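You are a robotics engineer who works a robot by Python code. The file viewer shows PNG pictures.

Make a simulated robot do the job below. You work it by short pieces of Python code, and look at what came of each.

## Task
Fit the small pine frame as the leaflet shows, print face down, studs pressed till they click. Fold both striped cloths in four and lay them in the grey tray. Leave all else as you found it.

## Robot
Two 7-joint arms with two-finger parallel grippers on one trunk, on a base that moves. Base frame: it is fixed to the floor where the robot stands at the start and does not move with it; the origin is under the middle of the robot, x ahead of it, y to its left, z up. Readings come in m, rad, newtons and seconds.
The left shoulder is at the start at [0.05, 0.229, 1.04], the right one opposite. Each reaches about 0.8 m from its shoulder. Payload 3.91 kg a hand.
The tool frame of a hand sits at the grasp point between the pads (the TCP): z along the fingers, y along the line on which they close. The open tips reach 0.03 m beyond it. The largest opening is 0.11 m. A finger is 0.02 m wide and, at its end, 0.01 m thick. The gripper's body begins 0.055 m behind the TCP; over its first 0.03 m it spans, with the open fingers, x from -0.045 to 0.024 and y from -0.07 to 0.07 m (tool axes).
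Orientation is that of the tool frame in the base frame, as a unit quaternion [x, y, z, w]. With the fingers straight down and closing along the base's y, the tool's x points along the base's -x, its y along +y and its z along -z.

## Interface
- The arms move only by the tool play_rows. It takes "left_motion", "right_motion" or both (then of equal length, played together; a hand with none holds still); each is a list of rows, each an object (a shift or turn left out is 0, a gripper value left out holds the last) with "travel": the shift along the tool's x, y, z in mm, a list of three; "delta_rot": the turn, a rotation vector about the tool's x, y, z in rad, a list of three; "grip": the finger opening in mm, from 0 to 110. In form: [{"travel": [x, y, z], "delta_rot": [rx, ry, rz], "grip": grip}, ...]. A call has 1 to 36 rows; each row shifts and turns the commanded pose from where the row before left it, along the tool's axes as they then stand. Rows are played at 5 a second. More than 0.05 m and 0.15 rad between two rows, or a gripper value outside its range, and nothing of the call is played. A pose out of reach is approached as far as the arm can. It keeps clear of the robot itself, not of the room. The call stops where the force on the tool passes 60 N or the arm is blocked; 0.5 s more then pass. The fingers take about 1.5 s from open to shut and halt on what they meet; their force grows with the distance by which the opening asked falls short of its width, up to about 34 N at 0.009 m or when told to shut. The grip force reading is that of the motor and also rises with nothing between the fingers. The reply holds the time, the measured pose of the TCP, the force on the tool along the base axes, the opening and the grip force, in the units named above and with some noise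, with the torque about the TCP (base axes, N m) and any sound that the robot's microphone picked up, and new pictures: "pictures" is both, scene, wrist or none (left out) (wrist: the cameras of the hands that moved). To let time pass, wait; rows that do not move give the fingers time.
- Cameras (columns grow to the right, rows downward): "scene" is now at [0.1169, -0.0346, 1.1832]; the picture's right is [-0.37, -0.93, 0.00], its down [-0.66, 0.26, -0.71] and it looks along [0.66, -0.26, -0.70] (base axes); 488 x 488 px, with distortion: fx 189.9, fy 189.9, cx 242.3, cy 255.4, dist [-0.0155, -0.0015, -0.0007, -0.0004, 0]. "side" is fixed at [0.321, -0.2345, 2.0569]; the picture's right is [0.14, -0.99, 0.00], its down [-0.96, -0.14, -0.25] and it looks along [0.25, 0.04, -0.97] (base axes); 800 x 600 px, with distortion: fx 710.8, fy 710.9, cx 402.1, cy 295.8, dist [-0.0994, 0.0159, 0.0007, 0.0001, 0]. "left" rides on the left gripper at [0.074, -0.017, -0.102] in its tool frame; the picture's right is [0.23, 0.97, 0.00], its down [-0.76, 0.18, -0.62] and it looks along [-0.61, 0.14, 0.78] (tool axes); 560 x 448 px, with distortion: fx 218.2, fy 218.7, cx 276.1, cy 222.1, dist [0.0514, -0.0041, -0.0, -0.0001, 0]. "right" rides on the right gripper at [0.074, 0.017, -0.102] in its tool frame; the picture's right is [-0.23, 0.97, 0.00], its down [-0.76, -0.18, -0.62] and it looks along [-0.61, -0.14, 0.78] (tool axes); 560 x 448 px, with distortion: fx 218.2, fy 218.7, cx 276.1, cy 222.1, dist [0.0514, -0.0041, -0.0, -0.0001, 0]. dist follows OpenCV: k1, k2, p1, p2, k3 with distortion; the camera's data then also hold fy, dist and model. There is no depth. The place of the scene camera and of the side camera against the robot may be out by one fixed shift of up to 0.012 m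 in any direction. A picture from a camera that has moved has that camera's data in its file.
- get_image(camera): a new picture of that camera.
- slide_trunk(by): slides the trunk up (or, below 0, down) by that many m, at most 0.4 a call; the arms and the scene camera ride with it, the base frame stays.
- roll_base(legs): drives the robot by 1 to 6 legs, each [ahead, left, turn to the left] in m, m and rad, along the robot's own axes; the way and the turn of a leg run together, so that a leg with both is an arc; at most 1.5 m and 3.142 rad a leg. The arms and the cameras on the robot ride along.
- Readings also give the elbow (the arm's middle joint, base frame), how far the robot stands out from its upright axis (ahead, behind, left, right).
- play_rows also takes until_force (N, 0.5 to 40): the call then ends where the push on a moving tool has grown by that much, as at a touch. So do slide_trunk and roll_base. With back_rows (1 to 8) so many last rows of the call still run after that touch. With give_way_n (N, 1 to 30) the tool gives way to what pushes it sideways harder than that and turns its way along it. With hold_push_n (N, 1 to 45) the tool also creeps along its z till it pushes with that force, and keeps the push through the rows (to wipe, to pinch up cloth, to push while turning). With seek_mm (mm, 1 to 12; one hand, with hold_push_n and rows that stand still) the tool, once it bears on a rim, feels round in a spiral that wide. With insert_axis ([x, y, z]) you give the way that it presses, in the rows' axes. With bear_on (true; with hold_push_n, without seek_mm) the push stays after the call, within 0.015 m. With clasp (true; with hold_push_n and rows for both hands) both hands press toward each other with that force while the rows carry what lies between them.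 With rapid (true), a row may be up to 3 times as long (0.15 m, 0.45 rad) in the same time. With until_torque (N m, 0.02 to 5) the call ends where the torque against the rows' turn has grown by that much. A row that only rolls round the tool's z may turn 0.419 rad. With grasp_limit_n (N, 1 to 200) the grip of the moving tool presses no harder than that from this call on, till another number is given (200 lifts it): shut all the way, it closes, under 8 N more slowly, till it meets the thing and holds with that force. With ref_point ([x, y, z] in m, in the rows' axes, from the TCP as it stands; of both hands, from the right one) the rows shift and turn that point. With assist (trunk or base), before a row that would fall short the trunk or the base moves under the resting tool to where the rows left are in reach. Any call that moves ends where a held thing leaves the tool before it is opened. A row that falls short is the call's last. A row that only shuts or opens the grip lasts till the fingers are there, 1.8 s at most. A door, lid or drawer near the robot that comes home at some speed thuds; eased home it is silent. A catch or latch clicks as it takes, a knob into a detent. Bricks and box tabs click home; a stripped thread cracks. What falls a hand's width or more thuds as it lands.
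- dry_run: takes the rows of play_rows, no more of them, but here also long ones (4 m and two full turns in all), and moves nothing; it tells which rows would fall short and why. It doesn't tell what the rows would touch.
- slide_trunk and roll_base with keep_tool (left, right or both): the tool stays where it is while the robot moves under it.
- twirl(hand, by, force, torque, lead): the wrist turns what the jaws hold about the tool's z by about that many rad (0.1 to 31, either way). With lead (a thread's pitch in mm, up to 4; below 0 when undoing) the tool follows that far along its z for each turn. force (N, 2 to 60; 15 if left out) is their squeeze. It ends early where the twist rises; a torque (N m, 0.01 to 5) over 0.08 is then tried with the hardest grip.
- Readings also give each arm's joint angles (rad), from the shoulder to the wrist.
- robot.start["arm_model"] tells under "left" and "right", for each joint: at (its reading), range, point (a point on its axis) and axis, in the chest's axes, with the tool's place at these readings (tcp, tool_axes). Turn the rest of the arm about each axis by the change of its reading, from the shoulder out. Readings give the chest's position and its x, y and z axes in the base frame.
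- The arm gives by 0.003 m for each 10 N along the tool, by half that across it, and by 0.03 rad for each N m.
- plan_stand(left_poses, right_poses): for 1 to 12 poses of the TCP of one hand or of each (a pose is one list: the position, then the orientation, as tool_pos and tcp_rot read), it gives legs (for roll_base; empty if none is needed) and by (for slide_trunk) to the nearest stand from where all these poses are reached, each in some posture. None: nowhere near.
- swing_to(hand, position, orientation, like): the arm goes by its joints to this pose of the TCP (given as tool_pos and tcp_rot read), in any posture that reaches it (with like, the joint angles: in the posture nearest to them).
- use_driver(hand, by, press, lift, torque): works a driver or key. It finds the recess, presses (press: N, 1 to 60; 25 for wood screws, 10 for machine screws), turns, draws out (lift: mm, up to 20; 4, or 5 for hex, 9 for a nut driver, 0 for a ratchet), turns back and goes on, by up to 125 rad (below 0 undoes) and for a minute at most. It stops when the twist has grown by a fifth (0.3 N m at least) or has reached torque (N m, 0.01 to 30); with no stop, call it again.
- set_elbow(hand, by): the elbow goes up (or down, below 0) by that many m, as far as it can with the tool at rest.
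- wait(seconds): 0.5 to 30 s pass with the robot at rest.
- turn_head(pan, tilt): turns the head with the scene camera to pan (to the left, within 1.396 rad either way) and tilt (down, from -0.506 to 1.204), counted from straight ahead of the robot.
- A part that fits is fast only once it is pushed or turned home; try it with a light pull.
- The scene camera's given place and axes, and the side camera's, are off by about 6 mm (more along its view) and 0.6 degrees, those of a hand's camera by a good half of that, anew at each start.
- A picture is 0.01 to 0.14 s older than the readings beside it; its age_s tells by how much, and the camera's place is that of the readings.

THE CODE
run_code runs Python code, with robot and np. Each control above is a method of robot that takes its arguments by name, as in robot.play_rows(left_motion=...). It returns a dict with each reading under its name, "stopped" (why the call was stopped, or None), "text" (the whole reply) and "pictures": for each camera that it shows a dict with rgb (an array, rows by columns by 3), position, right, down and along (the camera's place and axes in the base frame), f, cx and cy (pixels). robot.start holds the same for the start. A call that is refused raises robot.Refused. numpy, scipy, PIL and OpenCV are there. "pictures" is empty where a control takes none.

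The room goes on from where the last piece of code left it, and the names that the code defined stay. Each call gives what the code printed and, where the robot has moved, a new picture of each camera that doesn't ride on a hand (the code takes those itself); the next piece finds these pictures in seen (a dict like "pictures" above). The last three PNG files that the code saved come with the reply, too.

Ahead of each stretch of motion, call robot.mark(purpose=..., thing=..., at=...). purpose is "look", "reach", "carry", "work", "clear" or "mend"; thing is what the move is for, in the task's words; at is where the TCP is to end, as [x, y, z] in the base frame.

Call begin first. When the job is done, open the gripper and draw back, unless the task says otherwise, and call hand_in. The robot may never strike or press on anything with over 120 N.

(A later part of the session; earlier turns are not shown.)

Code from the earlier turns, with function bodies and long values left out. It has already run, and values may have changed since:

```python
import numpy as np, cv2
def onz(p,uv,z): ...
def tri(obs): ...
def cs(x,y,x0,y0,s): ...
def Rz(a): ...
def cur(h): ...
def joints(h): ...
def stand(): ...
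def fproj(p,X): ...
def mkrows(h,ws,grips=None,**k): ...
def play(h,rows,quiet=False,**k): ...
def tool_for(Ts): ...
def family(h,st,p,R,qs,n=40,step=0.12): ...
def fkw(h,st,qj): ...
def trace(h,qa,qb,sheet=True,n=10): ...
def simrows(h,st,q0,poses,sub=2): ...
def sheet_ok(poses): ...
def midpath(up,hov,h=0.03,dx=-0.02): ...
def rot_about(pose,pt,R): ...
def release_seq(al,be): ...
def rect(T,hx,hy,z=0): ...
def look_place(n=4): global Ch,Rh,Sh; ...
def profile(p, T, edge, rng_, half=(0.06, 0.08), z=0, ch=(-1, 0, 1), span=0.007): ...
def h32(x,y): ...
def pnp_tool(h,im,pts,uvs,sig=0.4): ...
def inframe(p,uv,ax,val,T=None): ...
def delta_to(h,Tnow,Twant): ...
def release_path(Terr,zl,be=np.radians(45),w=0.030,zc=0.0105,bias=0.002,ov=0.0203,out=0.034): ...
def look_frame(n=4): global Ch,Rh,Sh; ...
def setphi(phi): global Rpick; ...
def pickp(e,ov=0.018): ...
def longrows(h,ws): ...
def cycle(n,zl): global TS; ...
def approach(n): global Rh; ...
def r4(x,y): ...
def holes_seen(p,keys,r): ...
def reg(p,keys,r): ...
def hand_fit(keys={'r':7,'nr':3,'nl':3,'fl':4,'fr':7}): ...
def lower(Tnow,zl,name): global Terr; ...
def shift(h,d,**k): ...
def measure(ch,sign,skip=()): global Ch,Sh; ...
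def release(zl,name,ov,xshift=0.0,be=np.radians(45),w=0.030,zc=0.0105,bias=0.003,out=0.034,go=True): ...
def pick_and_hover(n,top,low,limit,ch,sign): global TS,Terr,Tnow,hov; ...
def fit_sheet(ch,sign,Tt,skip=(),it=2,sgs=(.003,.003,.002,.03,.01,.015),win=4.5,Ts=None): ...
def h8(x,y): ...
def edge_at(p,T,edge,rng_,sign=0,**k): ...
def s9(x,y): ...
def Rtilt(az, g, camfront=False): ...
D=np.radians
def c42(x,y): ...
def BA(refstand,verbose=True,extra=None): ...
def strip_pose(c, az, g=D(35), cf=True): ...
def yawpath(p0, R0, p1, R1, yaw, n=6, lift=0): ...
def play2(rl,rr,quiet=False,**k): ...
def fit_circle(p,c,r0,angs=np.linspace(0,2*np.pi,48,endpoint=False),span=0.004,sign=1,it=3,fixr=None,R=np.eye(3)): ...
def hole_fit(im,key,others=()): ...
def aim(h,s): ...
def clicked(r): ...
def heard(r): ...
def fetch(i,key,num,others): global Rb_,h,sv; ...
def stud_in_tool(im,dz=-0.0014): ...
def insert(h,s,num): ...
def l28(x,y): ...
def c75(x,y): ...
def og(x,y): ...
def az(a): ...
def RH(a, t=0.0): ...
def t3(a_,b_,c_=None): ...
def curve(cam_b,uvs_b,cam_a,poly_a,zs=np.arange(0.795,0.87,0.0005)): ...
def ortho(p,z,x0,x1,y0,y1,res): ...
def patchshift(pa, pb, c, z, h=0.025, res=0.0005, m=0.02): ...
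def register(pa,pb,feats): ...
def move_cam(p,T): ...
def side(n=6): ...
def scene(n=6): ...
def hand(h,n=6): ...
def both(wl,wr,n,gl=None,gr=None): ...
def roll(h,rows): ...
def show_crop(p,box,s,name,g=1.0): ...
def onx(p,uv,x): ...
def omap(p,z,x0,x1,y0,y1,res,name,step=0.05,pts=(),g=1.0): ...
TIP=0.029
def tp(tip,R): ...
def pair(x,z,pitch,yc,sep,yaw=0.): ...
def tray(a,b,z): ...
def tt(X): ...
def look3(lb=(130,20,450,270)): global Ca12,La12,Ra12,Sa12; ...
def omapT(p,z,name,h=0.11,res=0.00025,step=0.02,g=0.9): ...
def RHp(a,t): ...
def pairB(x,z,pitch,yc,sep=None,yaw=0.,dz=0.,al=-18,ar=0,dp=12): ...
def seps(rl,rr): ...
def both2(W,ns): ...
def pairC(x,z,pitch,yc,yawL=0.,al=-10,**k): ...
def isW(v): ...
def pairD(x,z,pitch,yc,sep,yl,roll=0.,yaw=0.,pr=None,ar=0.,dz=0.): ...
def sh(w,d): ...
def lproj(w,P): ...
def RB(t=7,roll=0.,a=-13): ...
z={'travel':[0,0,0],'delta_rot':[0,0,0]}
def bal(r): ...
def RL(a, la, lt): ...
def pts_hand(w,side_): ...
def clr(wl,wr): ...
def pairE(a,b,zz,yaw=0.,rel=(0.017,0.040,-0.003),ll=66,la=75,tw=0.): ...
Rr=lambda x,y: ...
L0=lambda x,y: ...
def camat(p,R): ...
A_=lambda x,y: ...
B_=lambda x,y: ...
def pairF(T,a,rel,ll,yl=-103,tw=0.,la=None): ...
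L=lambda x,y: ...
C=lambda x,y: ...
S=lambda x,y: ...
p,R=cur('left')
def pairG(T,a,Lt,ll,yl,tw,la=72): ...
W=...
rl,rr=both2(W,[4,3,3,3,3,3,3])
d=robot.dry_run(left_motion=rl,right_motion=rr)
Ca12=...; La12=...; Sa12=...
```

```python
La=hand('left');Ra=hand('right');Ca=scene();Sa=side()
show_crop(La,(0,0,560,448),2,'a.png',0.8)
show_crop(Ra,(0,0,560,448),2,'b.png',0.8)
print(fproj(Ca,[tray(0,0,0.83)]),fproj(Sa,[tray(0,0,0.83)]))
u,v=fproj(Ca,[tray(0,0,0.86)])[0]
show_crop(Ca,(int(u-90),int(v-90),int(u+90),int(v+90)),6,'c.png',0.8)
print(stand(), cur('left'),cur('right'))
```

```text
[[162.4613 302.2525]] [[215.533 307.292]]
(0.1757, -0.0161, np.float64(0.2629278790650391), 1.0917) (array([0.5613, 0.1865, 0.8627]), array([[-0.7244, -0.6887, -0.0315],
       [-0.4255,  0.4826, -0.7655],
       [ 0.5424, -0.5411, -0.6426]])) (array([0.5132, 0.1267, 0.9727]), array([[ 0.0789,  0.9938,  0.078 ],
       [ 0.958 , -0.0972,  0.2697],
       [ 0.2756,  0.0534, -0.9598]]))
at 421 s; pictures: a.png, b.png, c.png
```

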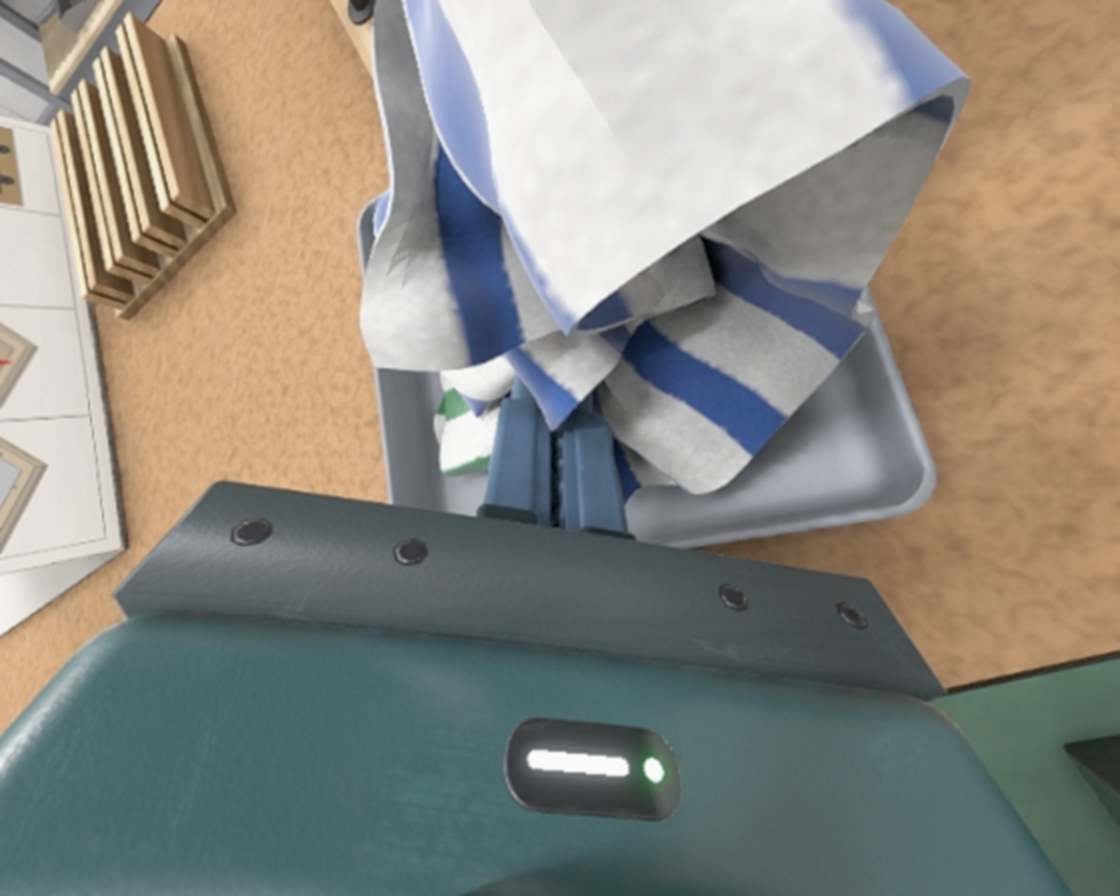

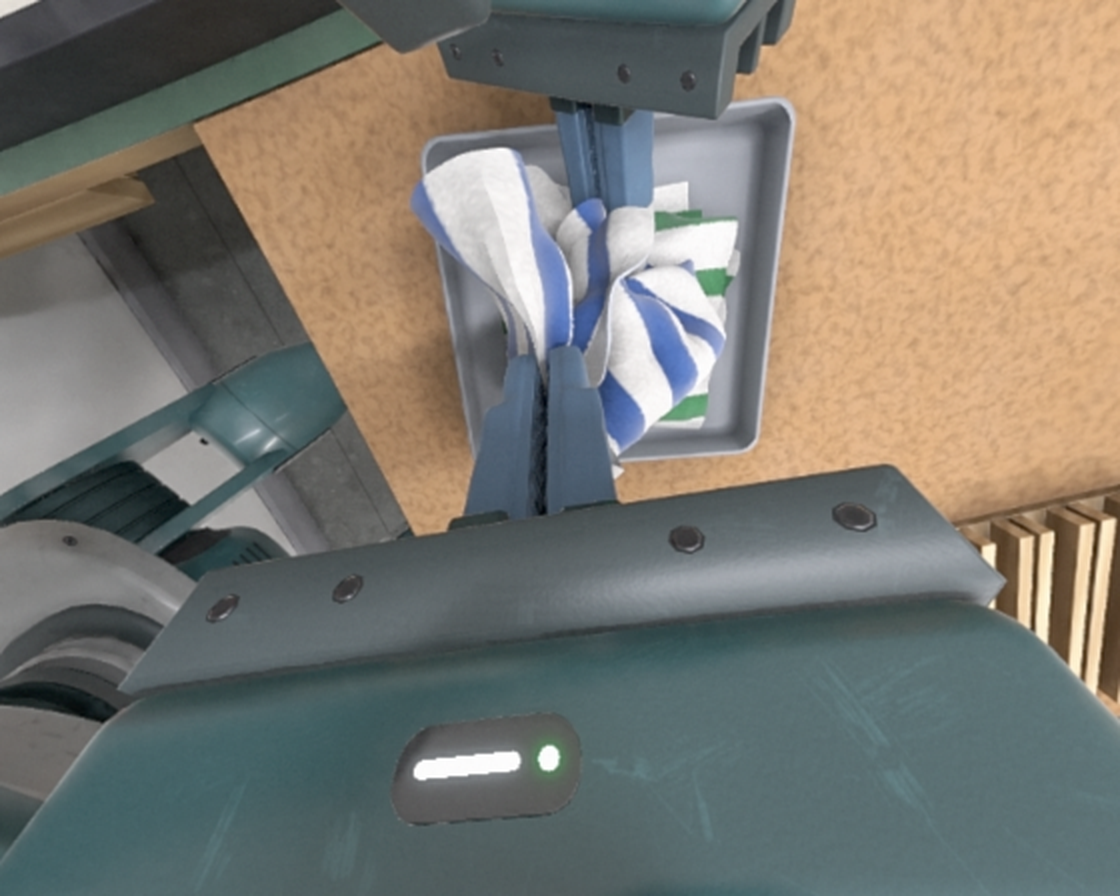

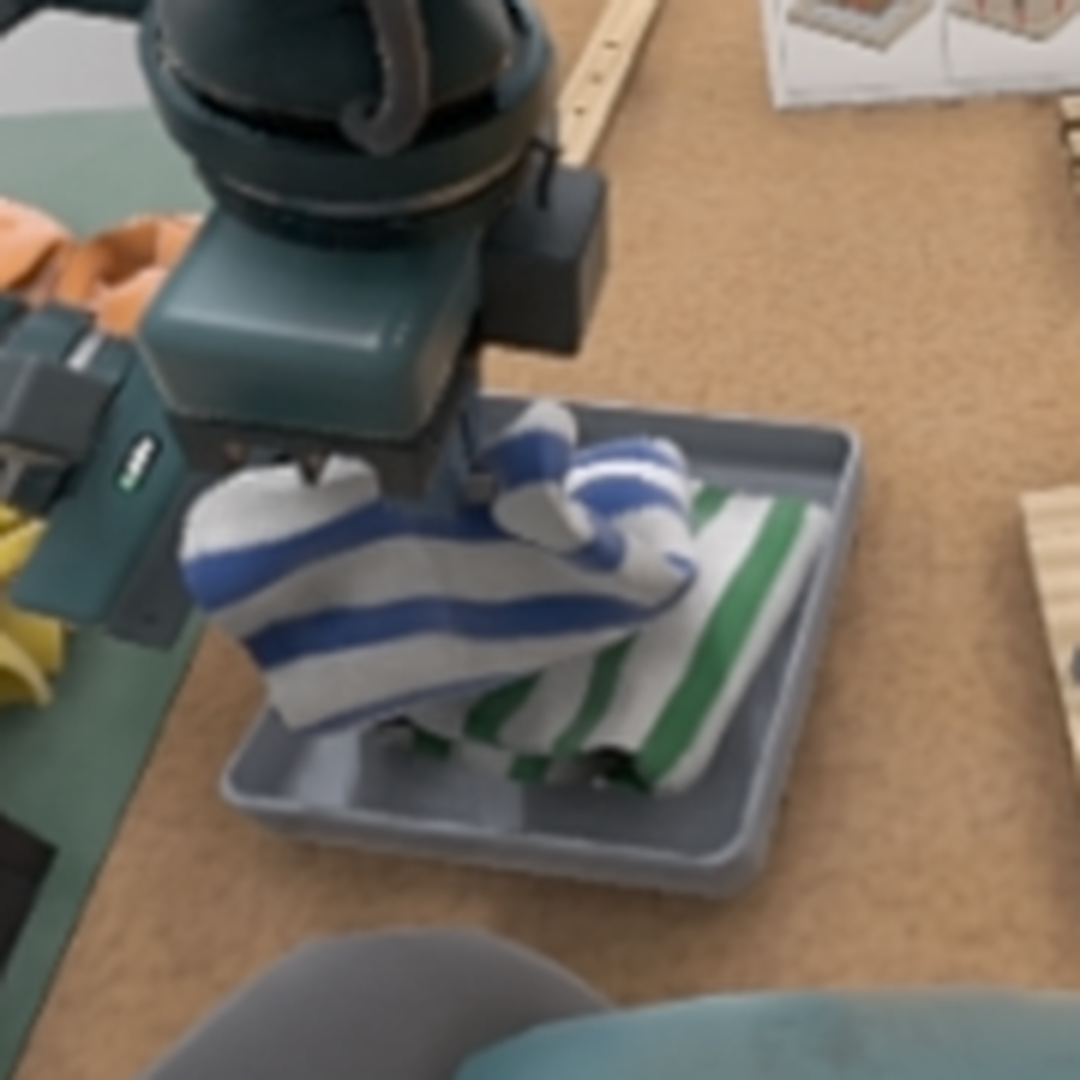

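```python
W=[(tp((0.585,0.195,0.93),RH(-92,45)@Rz(D(25))),tp((0.56,0.10,1.02),RL(88,85,28))),
   (tp((0.62,0.21,1.06),RH(-90,35)),tp((0.61,0.05,1.05),RH(90,45))),
   (tp((0.64,0.16,1.16),RH(-90,22)),tp((0.63,0.05,1.015),RH(90,62)))]
rl,rr=both2(W,[6,7,6])
for w in W: print(clr(*w), np.linalg.norm((w[0][0]+TIP*w[0][1][:,2])-(w[1][0]+TIP*w[1][1][:,2])))
print(robot.dry_run(left_motion=rl,right_motion=rr)['text'])
print(joints('left'),joints('right'))
print([(j['range']) for j in robot.start['arm_model']['left']['joints']] if 'joints' in robot.start['arm_model']['left'] else robot.start['arm_model']['left'].keys())
```

```text
(np.float64(0.113), array([ 0.011, -0.014,  0.03 ]), array([0.011, 0.014, 0.03 ])) 0.13322912594474223
(np.float64(0.143), array([ 0.011, -0.014,  0.03 ]), array([0.011, 0.014, 0.03 ])) 0.16062378404209007
(np.float64(0.166), array([0.011, 0.014, 0.03 ]), array([ 0.092, -0.001, -0.095])) 0.18227726133558186
every row is in reach
[ 1.182  0.838 -1.382  1.705 -1.023  1.112 -2.039] [ 1.663  0.272 -1.45   1.955 -1.609  1.449  0.478]
dict_keys(['at', 'range', 'point', 'axis', 'slides', 'tcp', 'tool_axes'])
at 421 s; pictures: scene, side
```

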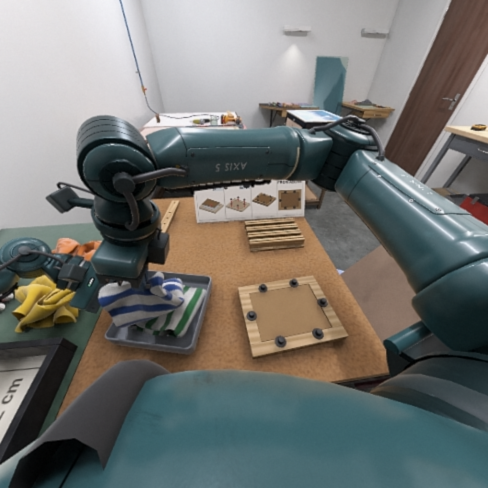

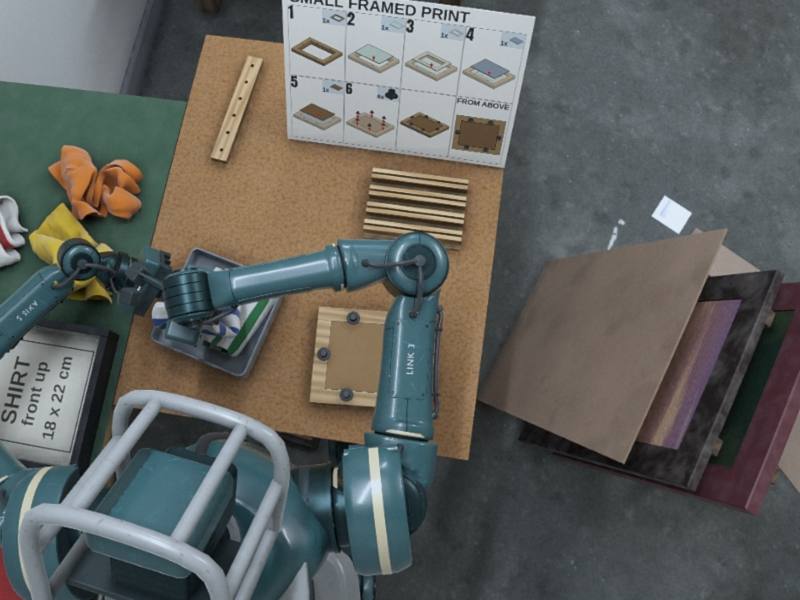

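```python
print(cur('left')[0],cur('right')[0])
W=[(tp((0.585,0.195,0.93),RH(-92,45)@Rz(D(25))),tp((0.56,0.10,1.02),RL(88,85,28))),
   (tp((0.62,0.21,1.06),RH(-90,35)),tp((0.61,0.05,1.05),RH(90,45))),
   (tp((0.64,0.16,1.16),RH(-90,22)),tp((0.63,0.05,1.015),RH(90,62)))]
rl,rr=both2(W,[6,7,6])
robot.mark(purpose='mend',thing='blue striped cloth',at=[float(v) for v in W[-1][0][0]])
r=play2(rl,rr)
La=hand('left');Ra=hand('right');Ca=scene();Sa=side()
show_crop(La,(0,0,560,448),2,'a.png',0.8)
show_crop(Ra,(0,0,560,448),2,'b.png',0.8)
u,v=fproj(Ca,[[0.63,0.12,1.0]])[0]
show_crop(Ca,(int(u-110),int(v-110),int(u+110),int(v+110)),5,'c.png',0.8)
```

```text
[0.5613 0.1865 0.8627] [0.5132 0.1267 0.9727]
t 425.4 stopped: None
  left pos [0.6386 0.1703 1.1872] z [ 0.006 -0.372 -0.928] F [0.8, -0.7, -1.8] T [-0.02, 0.07, -0.04] w 0.002 gf 33.9 q [ 2.03  0.34 -1.44  1.07 -0.98  1.79 -0.9 ]
  right pos [0.6308 0.0249 1.0287] z [-0.001  0.883 -0.469] F [0.2, 2.2, 2.6] T [-0.03, -0.01, 0.07] w 0.0026 gf 33.7 q [ 1.17  0.94 -1.    2.02 -1.31  0.86 -0.4 ]
  > left joints allow a turn about the tool's z of: [2.094, -4.363]
  > right joints allow a turn about the tool's z of: [3.491, -2.618]
  elbows [0.401, 0.3678, 1.2279] [0.5248, -0.4089, 1.0271] chest z 1.0928
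at 427 s; pictures: scene, side, a.png, b.png, c.png
```

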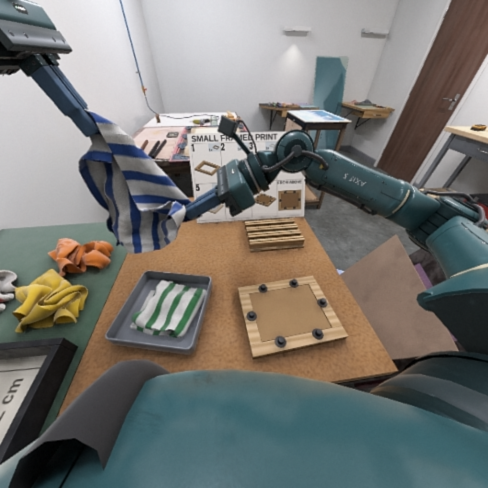

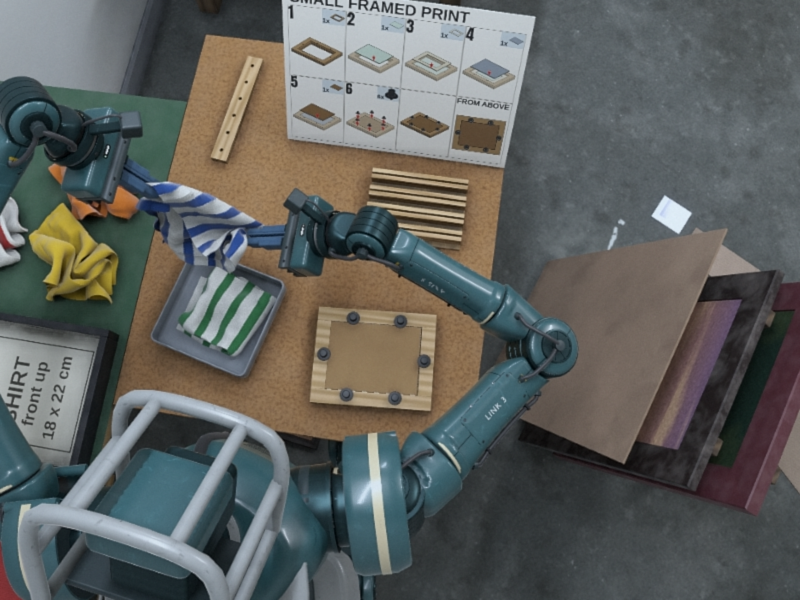

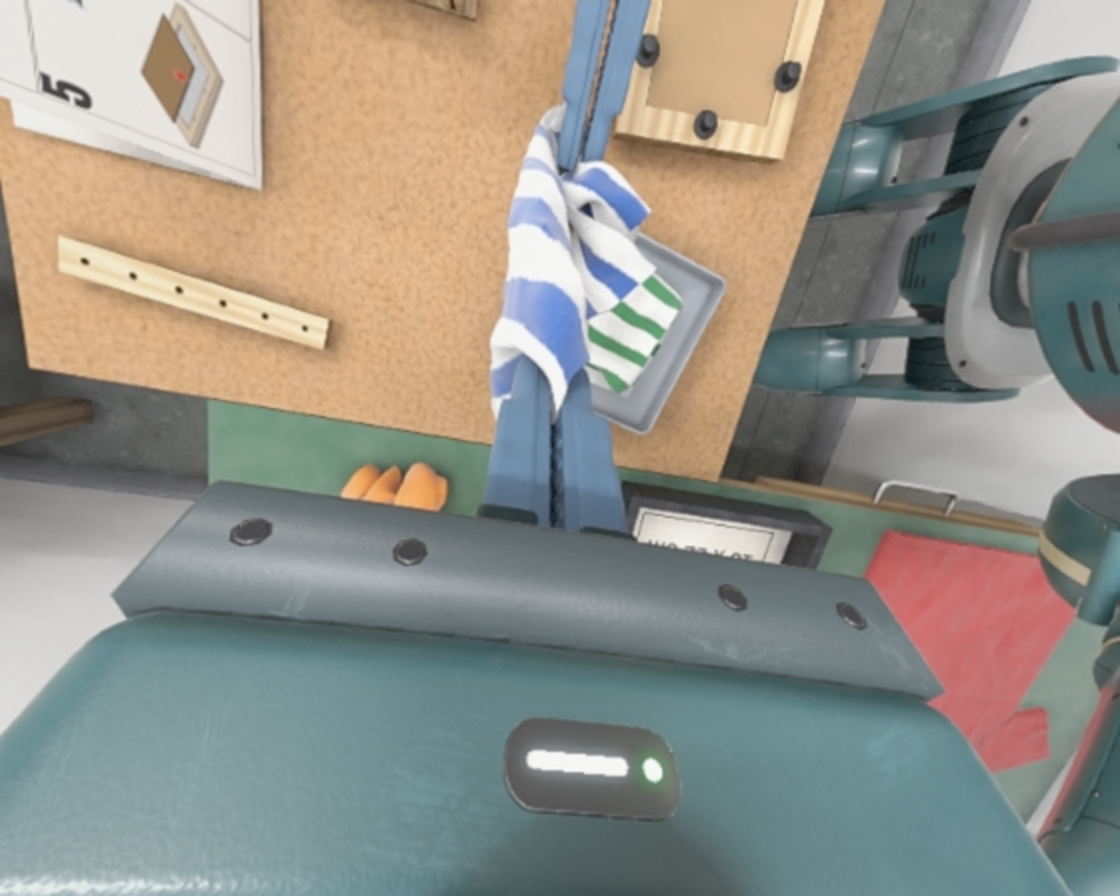

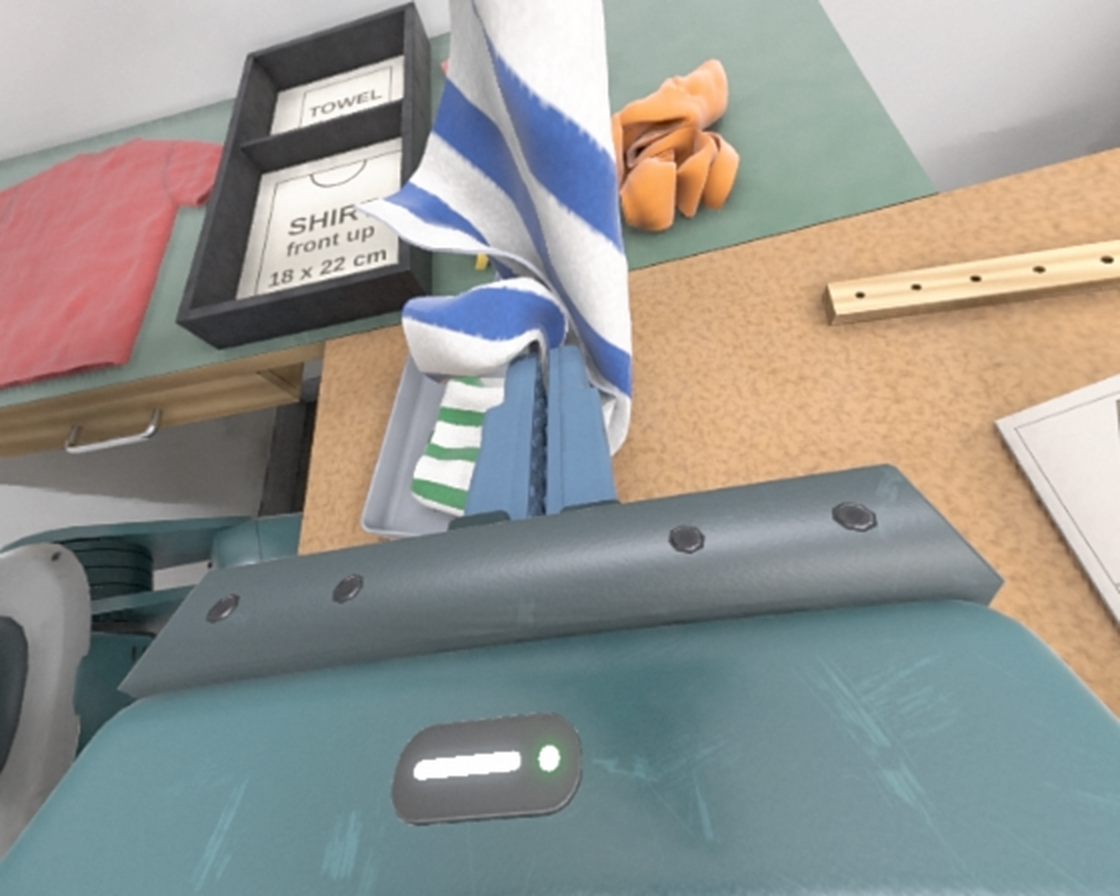

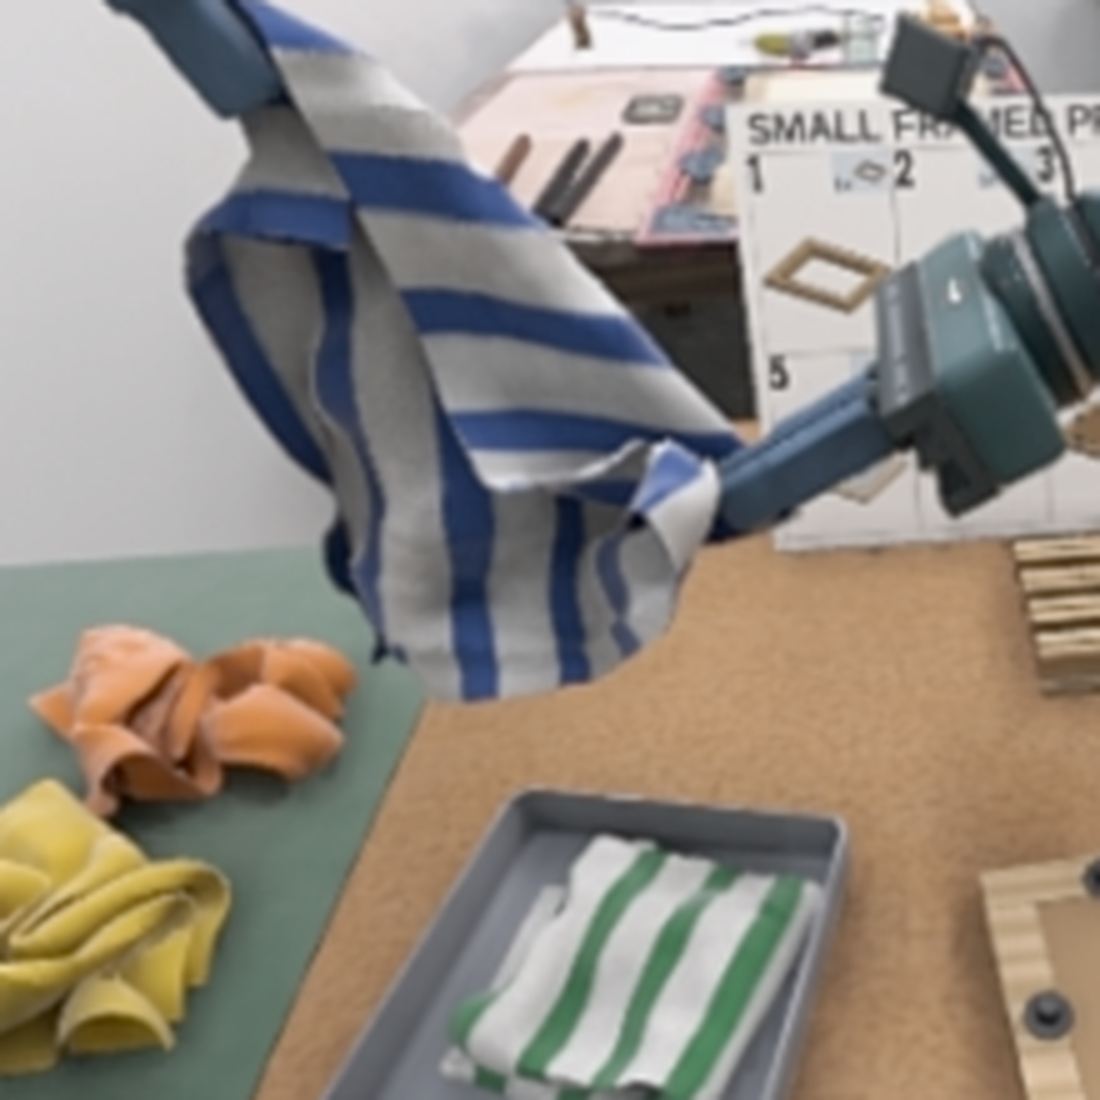

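```python
wr=tp((0.625,0.025,0.995),RH(90,68))
robot.mark(purpose='mend',thing='blue striped cloth',at=[float(v) for v in wr[0]])
rows=[dict(z,grip=20.)]+mkrows('right',[wr],n=5)
for i,g in enumerate((30,38,45,45,45)): rows[i+1]['grip']=float(g)
r=play('right',rows)
La=hand('left');Ra=hand('right');Ca=scene();Sa=side()
show_crop(La,(140,20,420,244),4,'a.png',0.9)
show_crop(Ra,(0,0,560,448),2,'b.png',0.9)
show_crop(Ca,(40,90,260,310),5,'c.png',0.7)
```

```text
t 428.5 stopped: None
  right pos [ 0.6247 -0.0016  1.0055] z [-0.005  0.924 -0.382] F [0.0, 0.4, 0.3] T [-0.05, 0.01, 0.03] w 0.045 gf 0.1 q [ 1.    1.05 -0.93  2.07 -1.19  0.74 -0.6 ]
  > right joints allow a turn about the tool's z of: [4.887, -2.443]
at 433 s; pictures: scene, side, a.png, b.png, c.png
```

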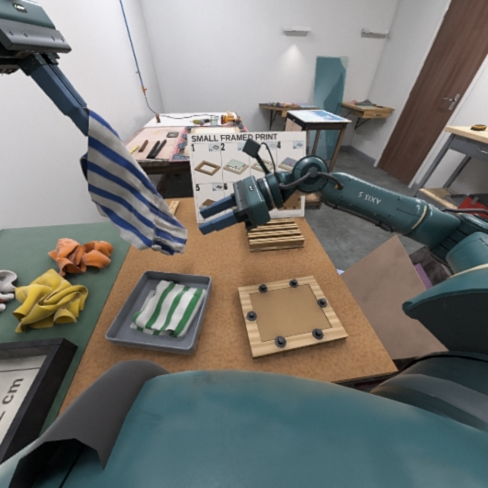

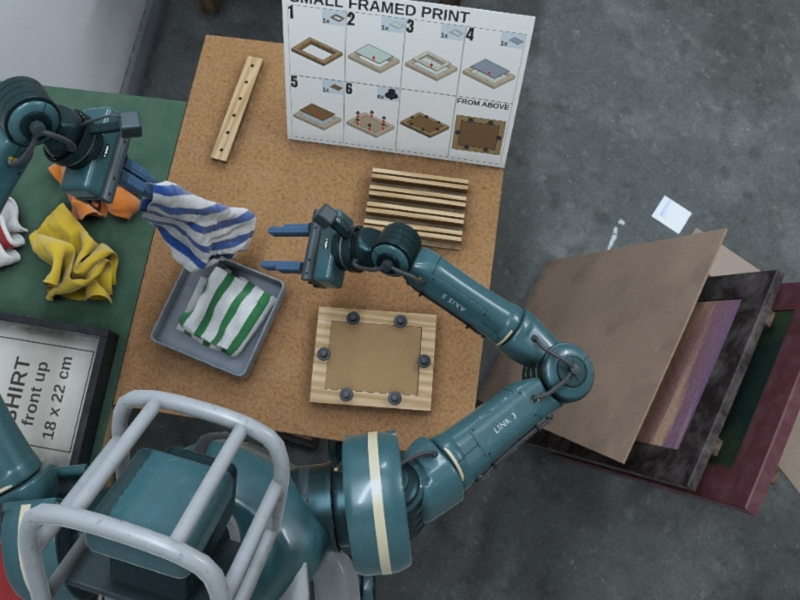

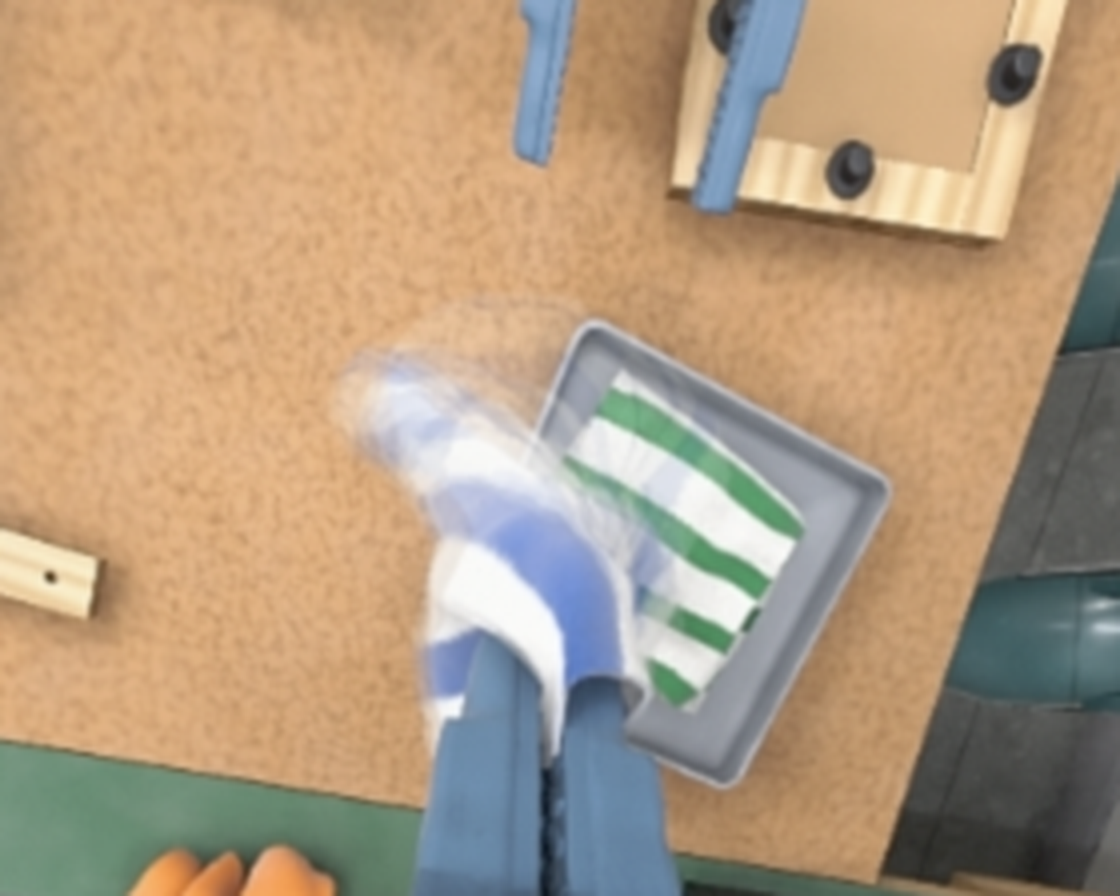

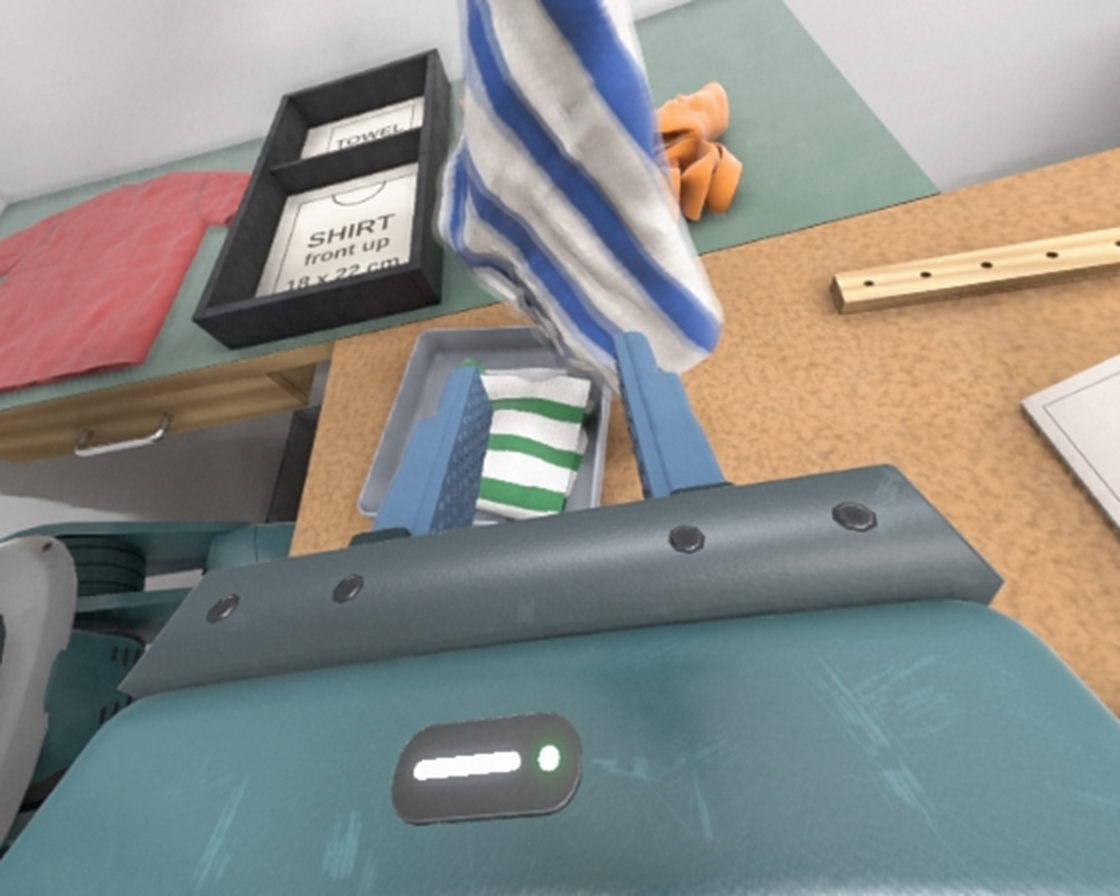

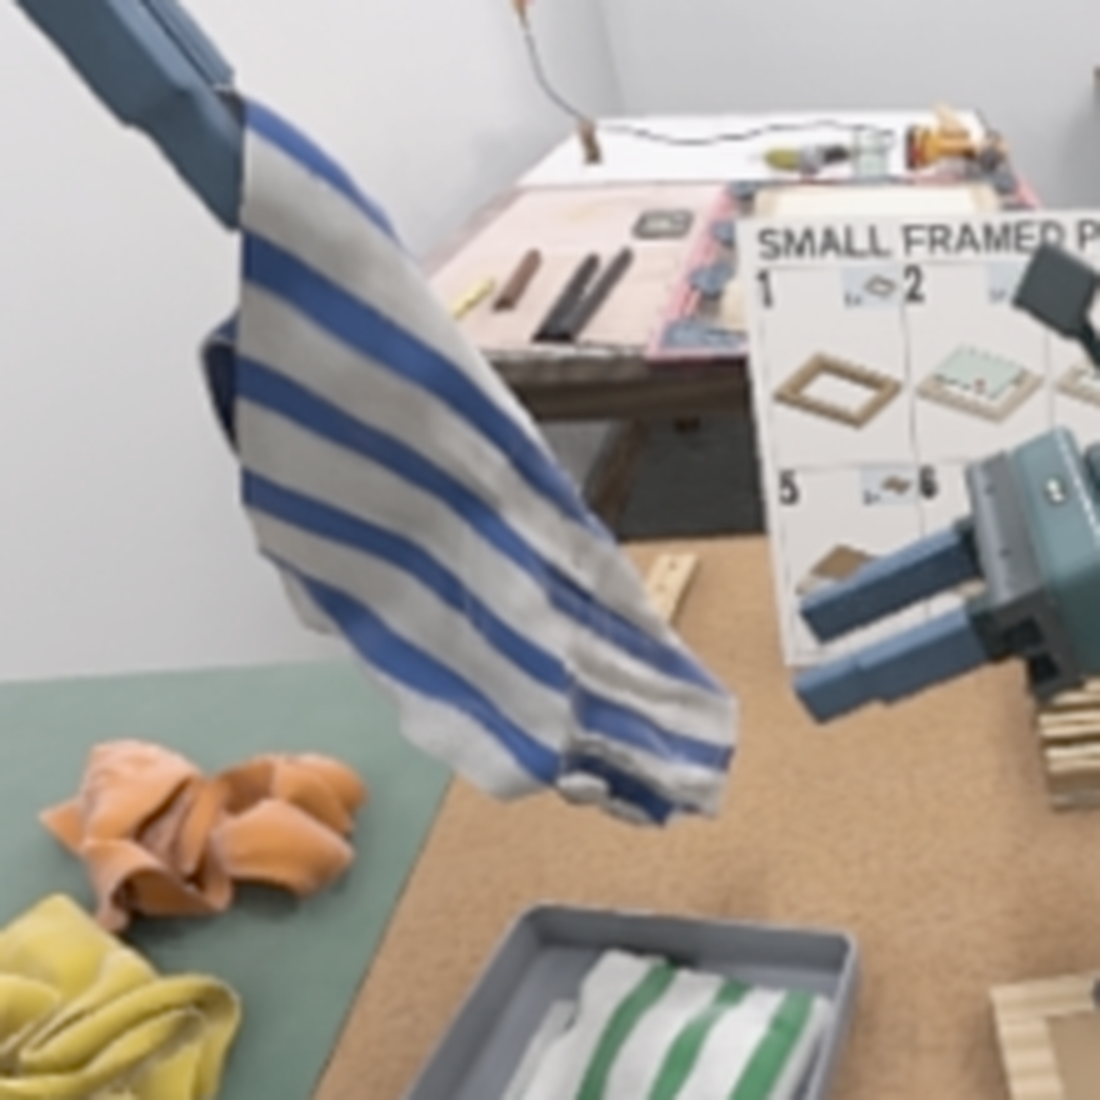

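```python
La=hand('left');Ra=hand('right');Ca=scene();Sa=side()
show_crop(Sa,(110,150,290,300),6,'a.png',0.9)
show_crop(Ra,(180,0,400,220),5,'b.png',0.9)
show_crop(Ca,(60,100,220,270),6,'c.png',0.6)
```

```text
at 433 s; pictures: a.png, b.png, c.png
```

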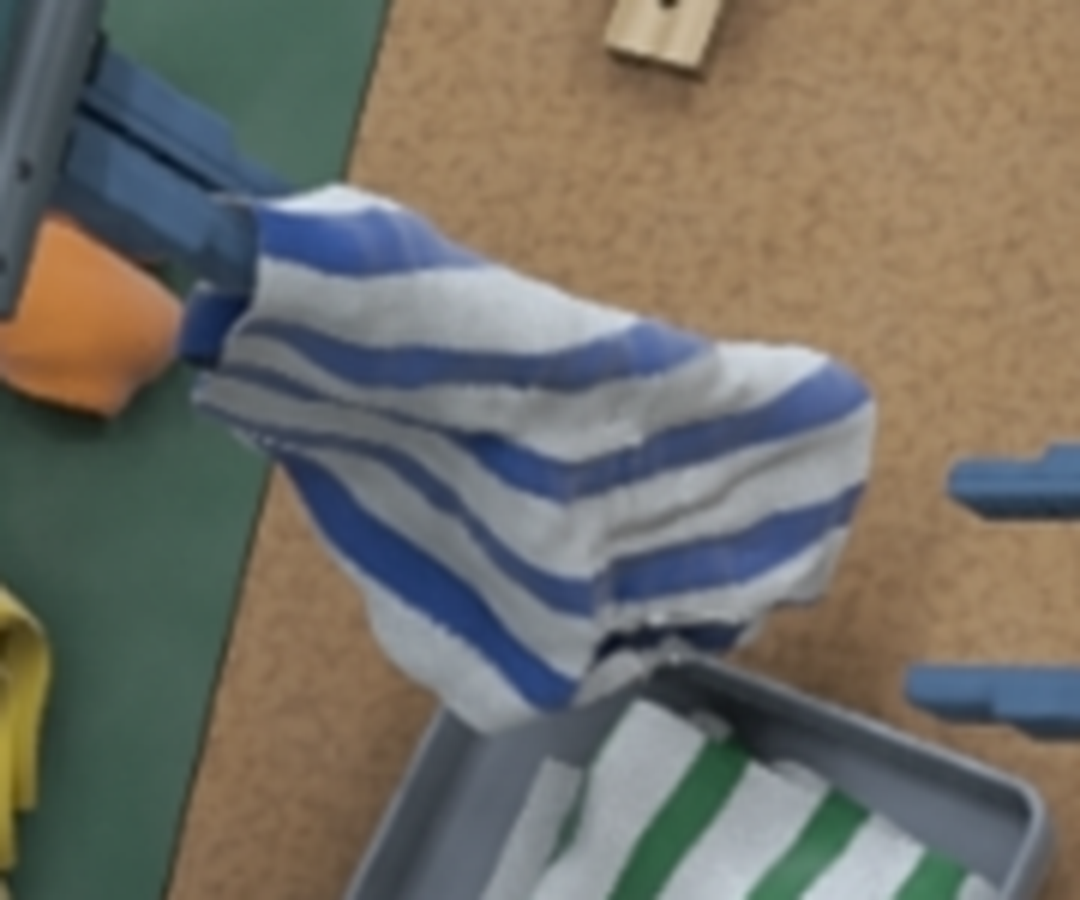

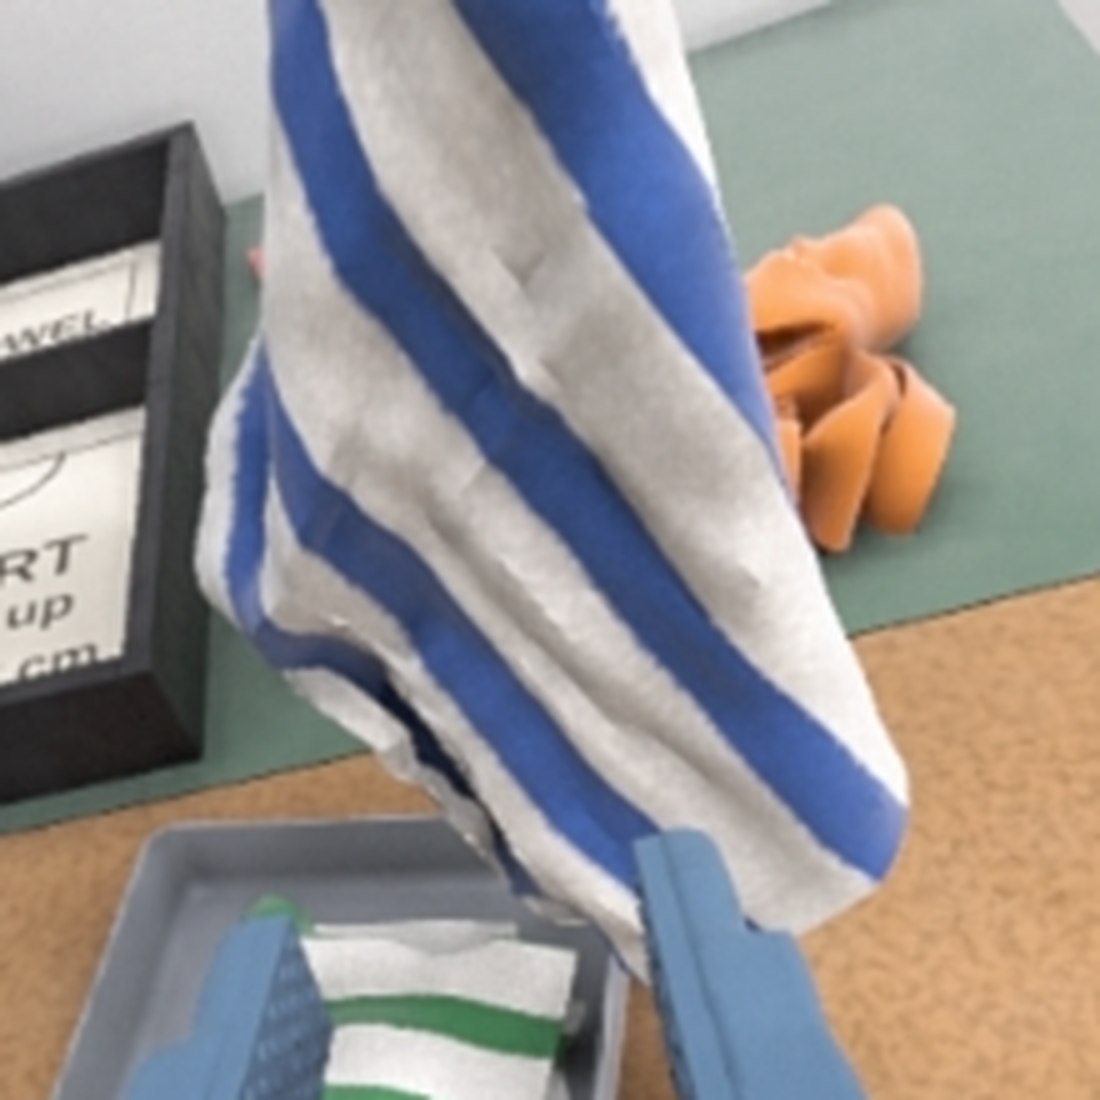

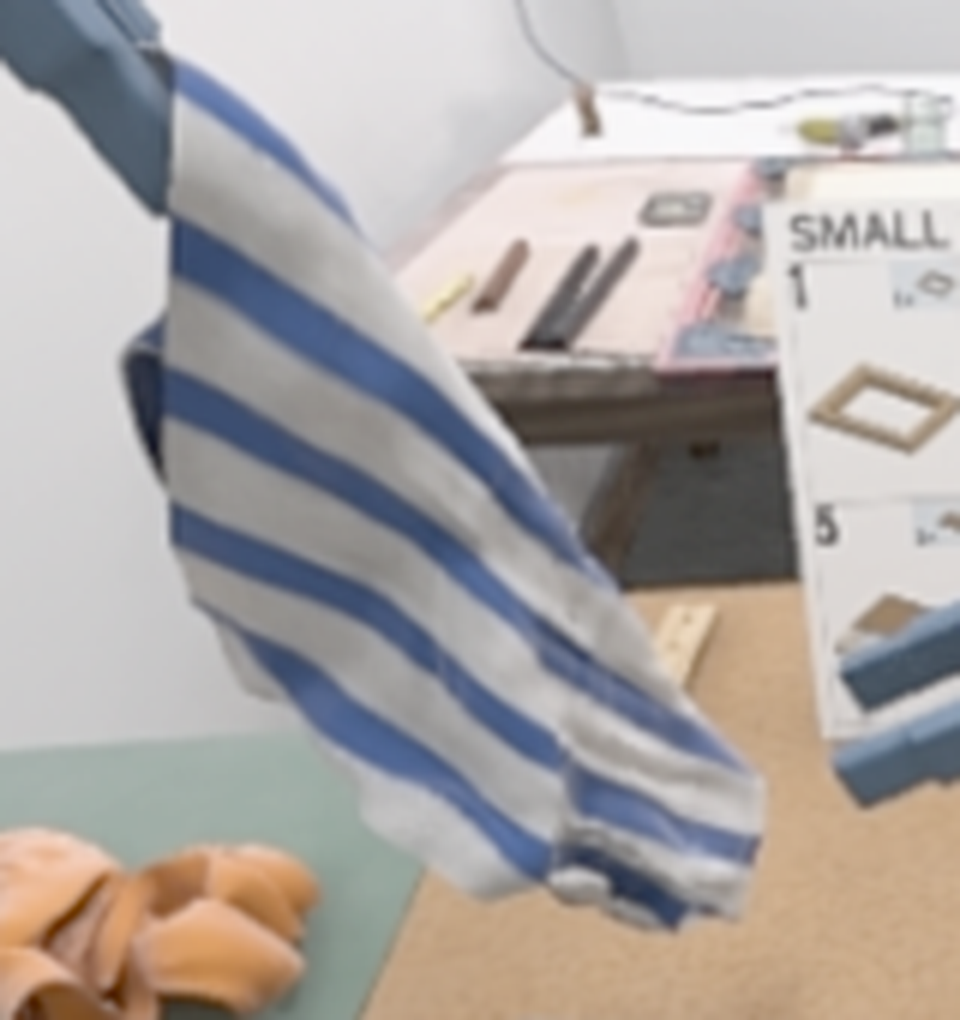

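```python
C=lambda x,y:(Ca,cs(x,y,60,100,6)); S=lambda x,y:(Sa,cs(x,y,110,150,6))
for n,c,s in (('s5',(176,72),(258,230)),('s4',(170,245),(236,335)),('s3',(165,392),(215,370)),('s2',(176,525),(197,400)),('s1a',(245,640),(275,457)),('s1 bulge',(545,865),(560,697)),('hem',(485,895),(485,735)),('s2 crease',(560,755),(597,598)),('s3 far',(755,790),(860,385))):
    X,e=tri([C(*c),S(*s)]); print(n,X.round(3),e)
for a,la,lt in ((20,-30,22),(30,-20,22),(20,-60,22)):
    w=tp((0.64,0.16,1.16),RL(a,la,lt)); print(a,la,lt,robot.dry_run(left_motion=longrows('left',[w]))['text'])
```

```text
s5 [0.632 0.148 1.182] [np.float64(0.9), np.float64(0.9)]
s4 [0.617 0.159 1.152] [np.float64(1.5), np.float64(1.5)]
s3 [0.619 0.177 1.119] [np.float64(0.7), np.float64(0.7)]
s2 [0.622 0.195 1.083] [np.float64(1.0), np.float64(1.0)]
s1a [0.62  0.19  1.049] [np.float64(1.9), np.float64(1.9)]
s1 bulge [0.587 0.122 0.983] [np.float64(1.6), np.float64(1.6)]
hem [0.574 0.138 0.984] [np.float64(2.6), np.float64(2.6)]
s2 crease [0.607 0.111 1.011] [np.float64(0.2), np.float64(0.2)]
s3 far [0.707 0.08  0.918] [np.float64(1.0), np.float64(1.0)]
20 -30 22 every row is in reach
30 -20 22 every row is in reach
20 -60 22 every row is in reach
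at 433 s; pictures: scene, side
```

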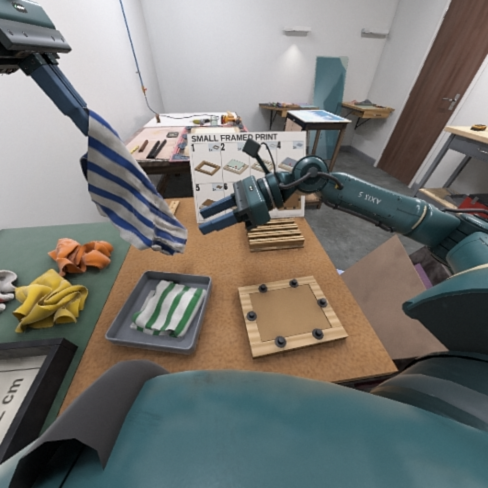

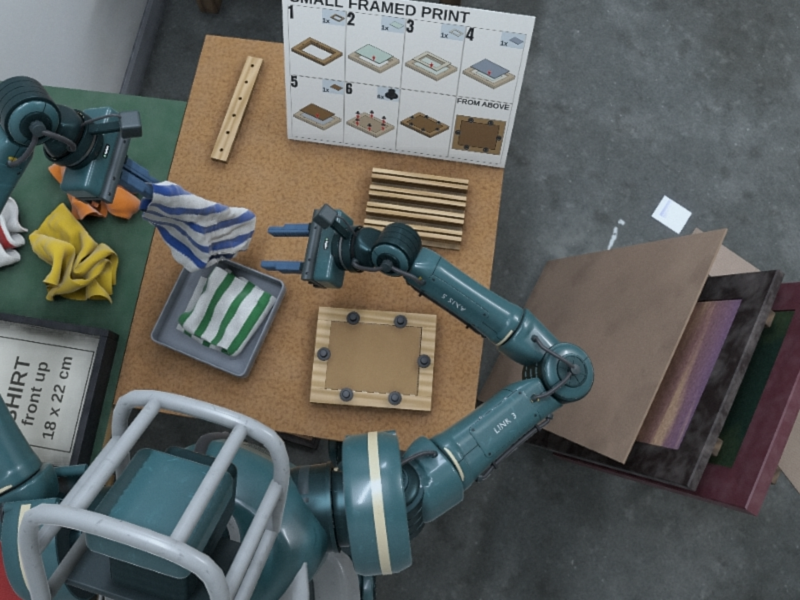

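```python
ws=[tp((0.64,0.165,1.16),RL(-30,-70,20)),tp((0.64,0.17,1.16),RL(30,-55,15)),tp((0.64,0.175,1.16),RL(90,-40,10))]
rows=mkrows('left',ws,w=0.66)
print(len(rows),robot.dry_run(left_motion=rows)['text'])
```

```text
26 every row is in reach
at 433 s; pictures: scene, side
```

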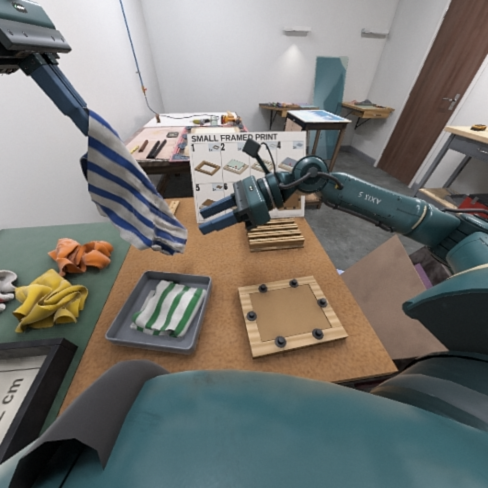

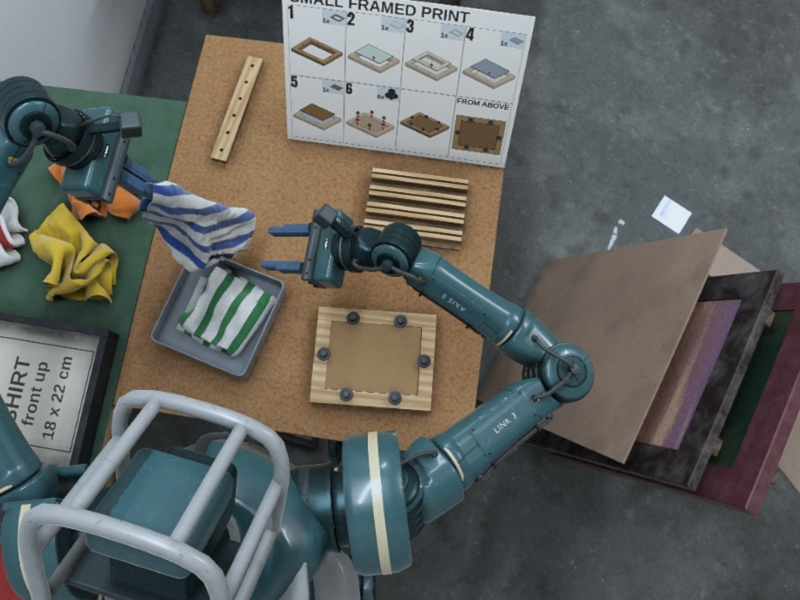

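```python
robot.mark(purpose='mend',thing='blue striped cloth',at=[float(v) for v in ws[-1][0]])
r=play('left',rows)
```

```text
t 438.7 stopped: None
  left pos [0.6369 0.1784 1.1893] z [ 0.13  -0.11  -0.985] F [0.6, -0.4, 1.1] T [0.07, 0.08, -0.04] w 0.002 gf 33.9 q [ 2.4   0.26 -2.02  1.17 -0.75  1.57  2.1 ]
  > left joints allow a turn about the tool's z of: [5.236, -1.047]
at 439 s; pictures: scene, side
```

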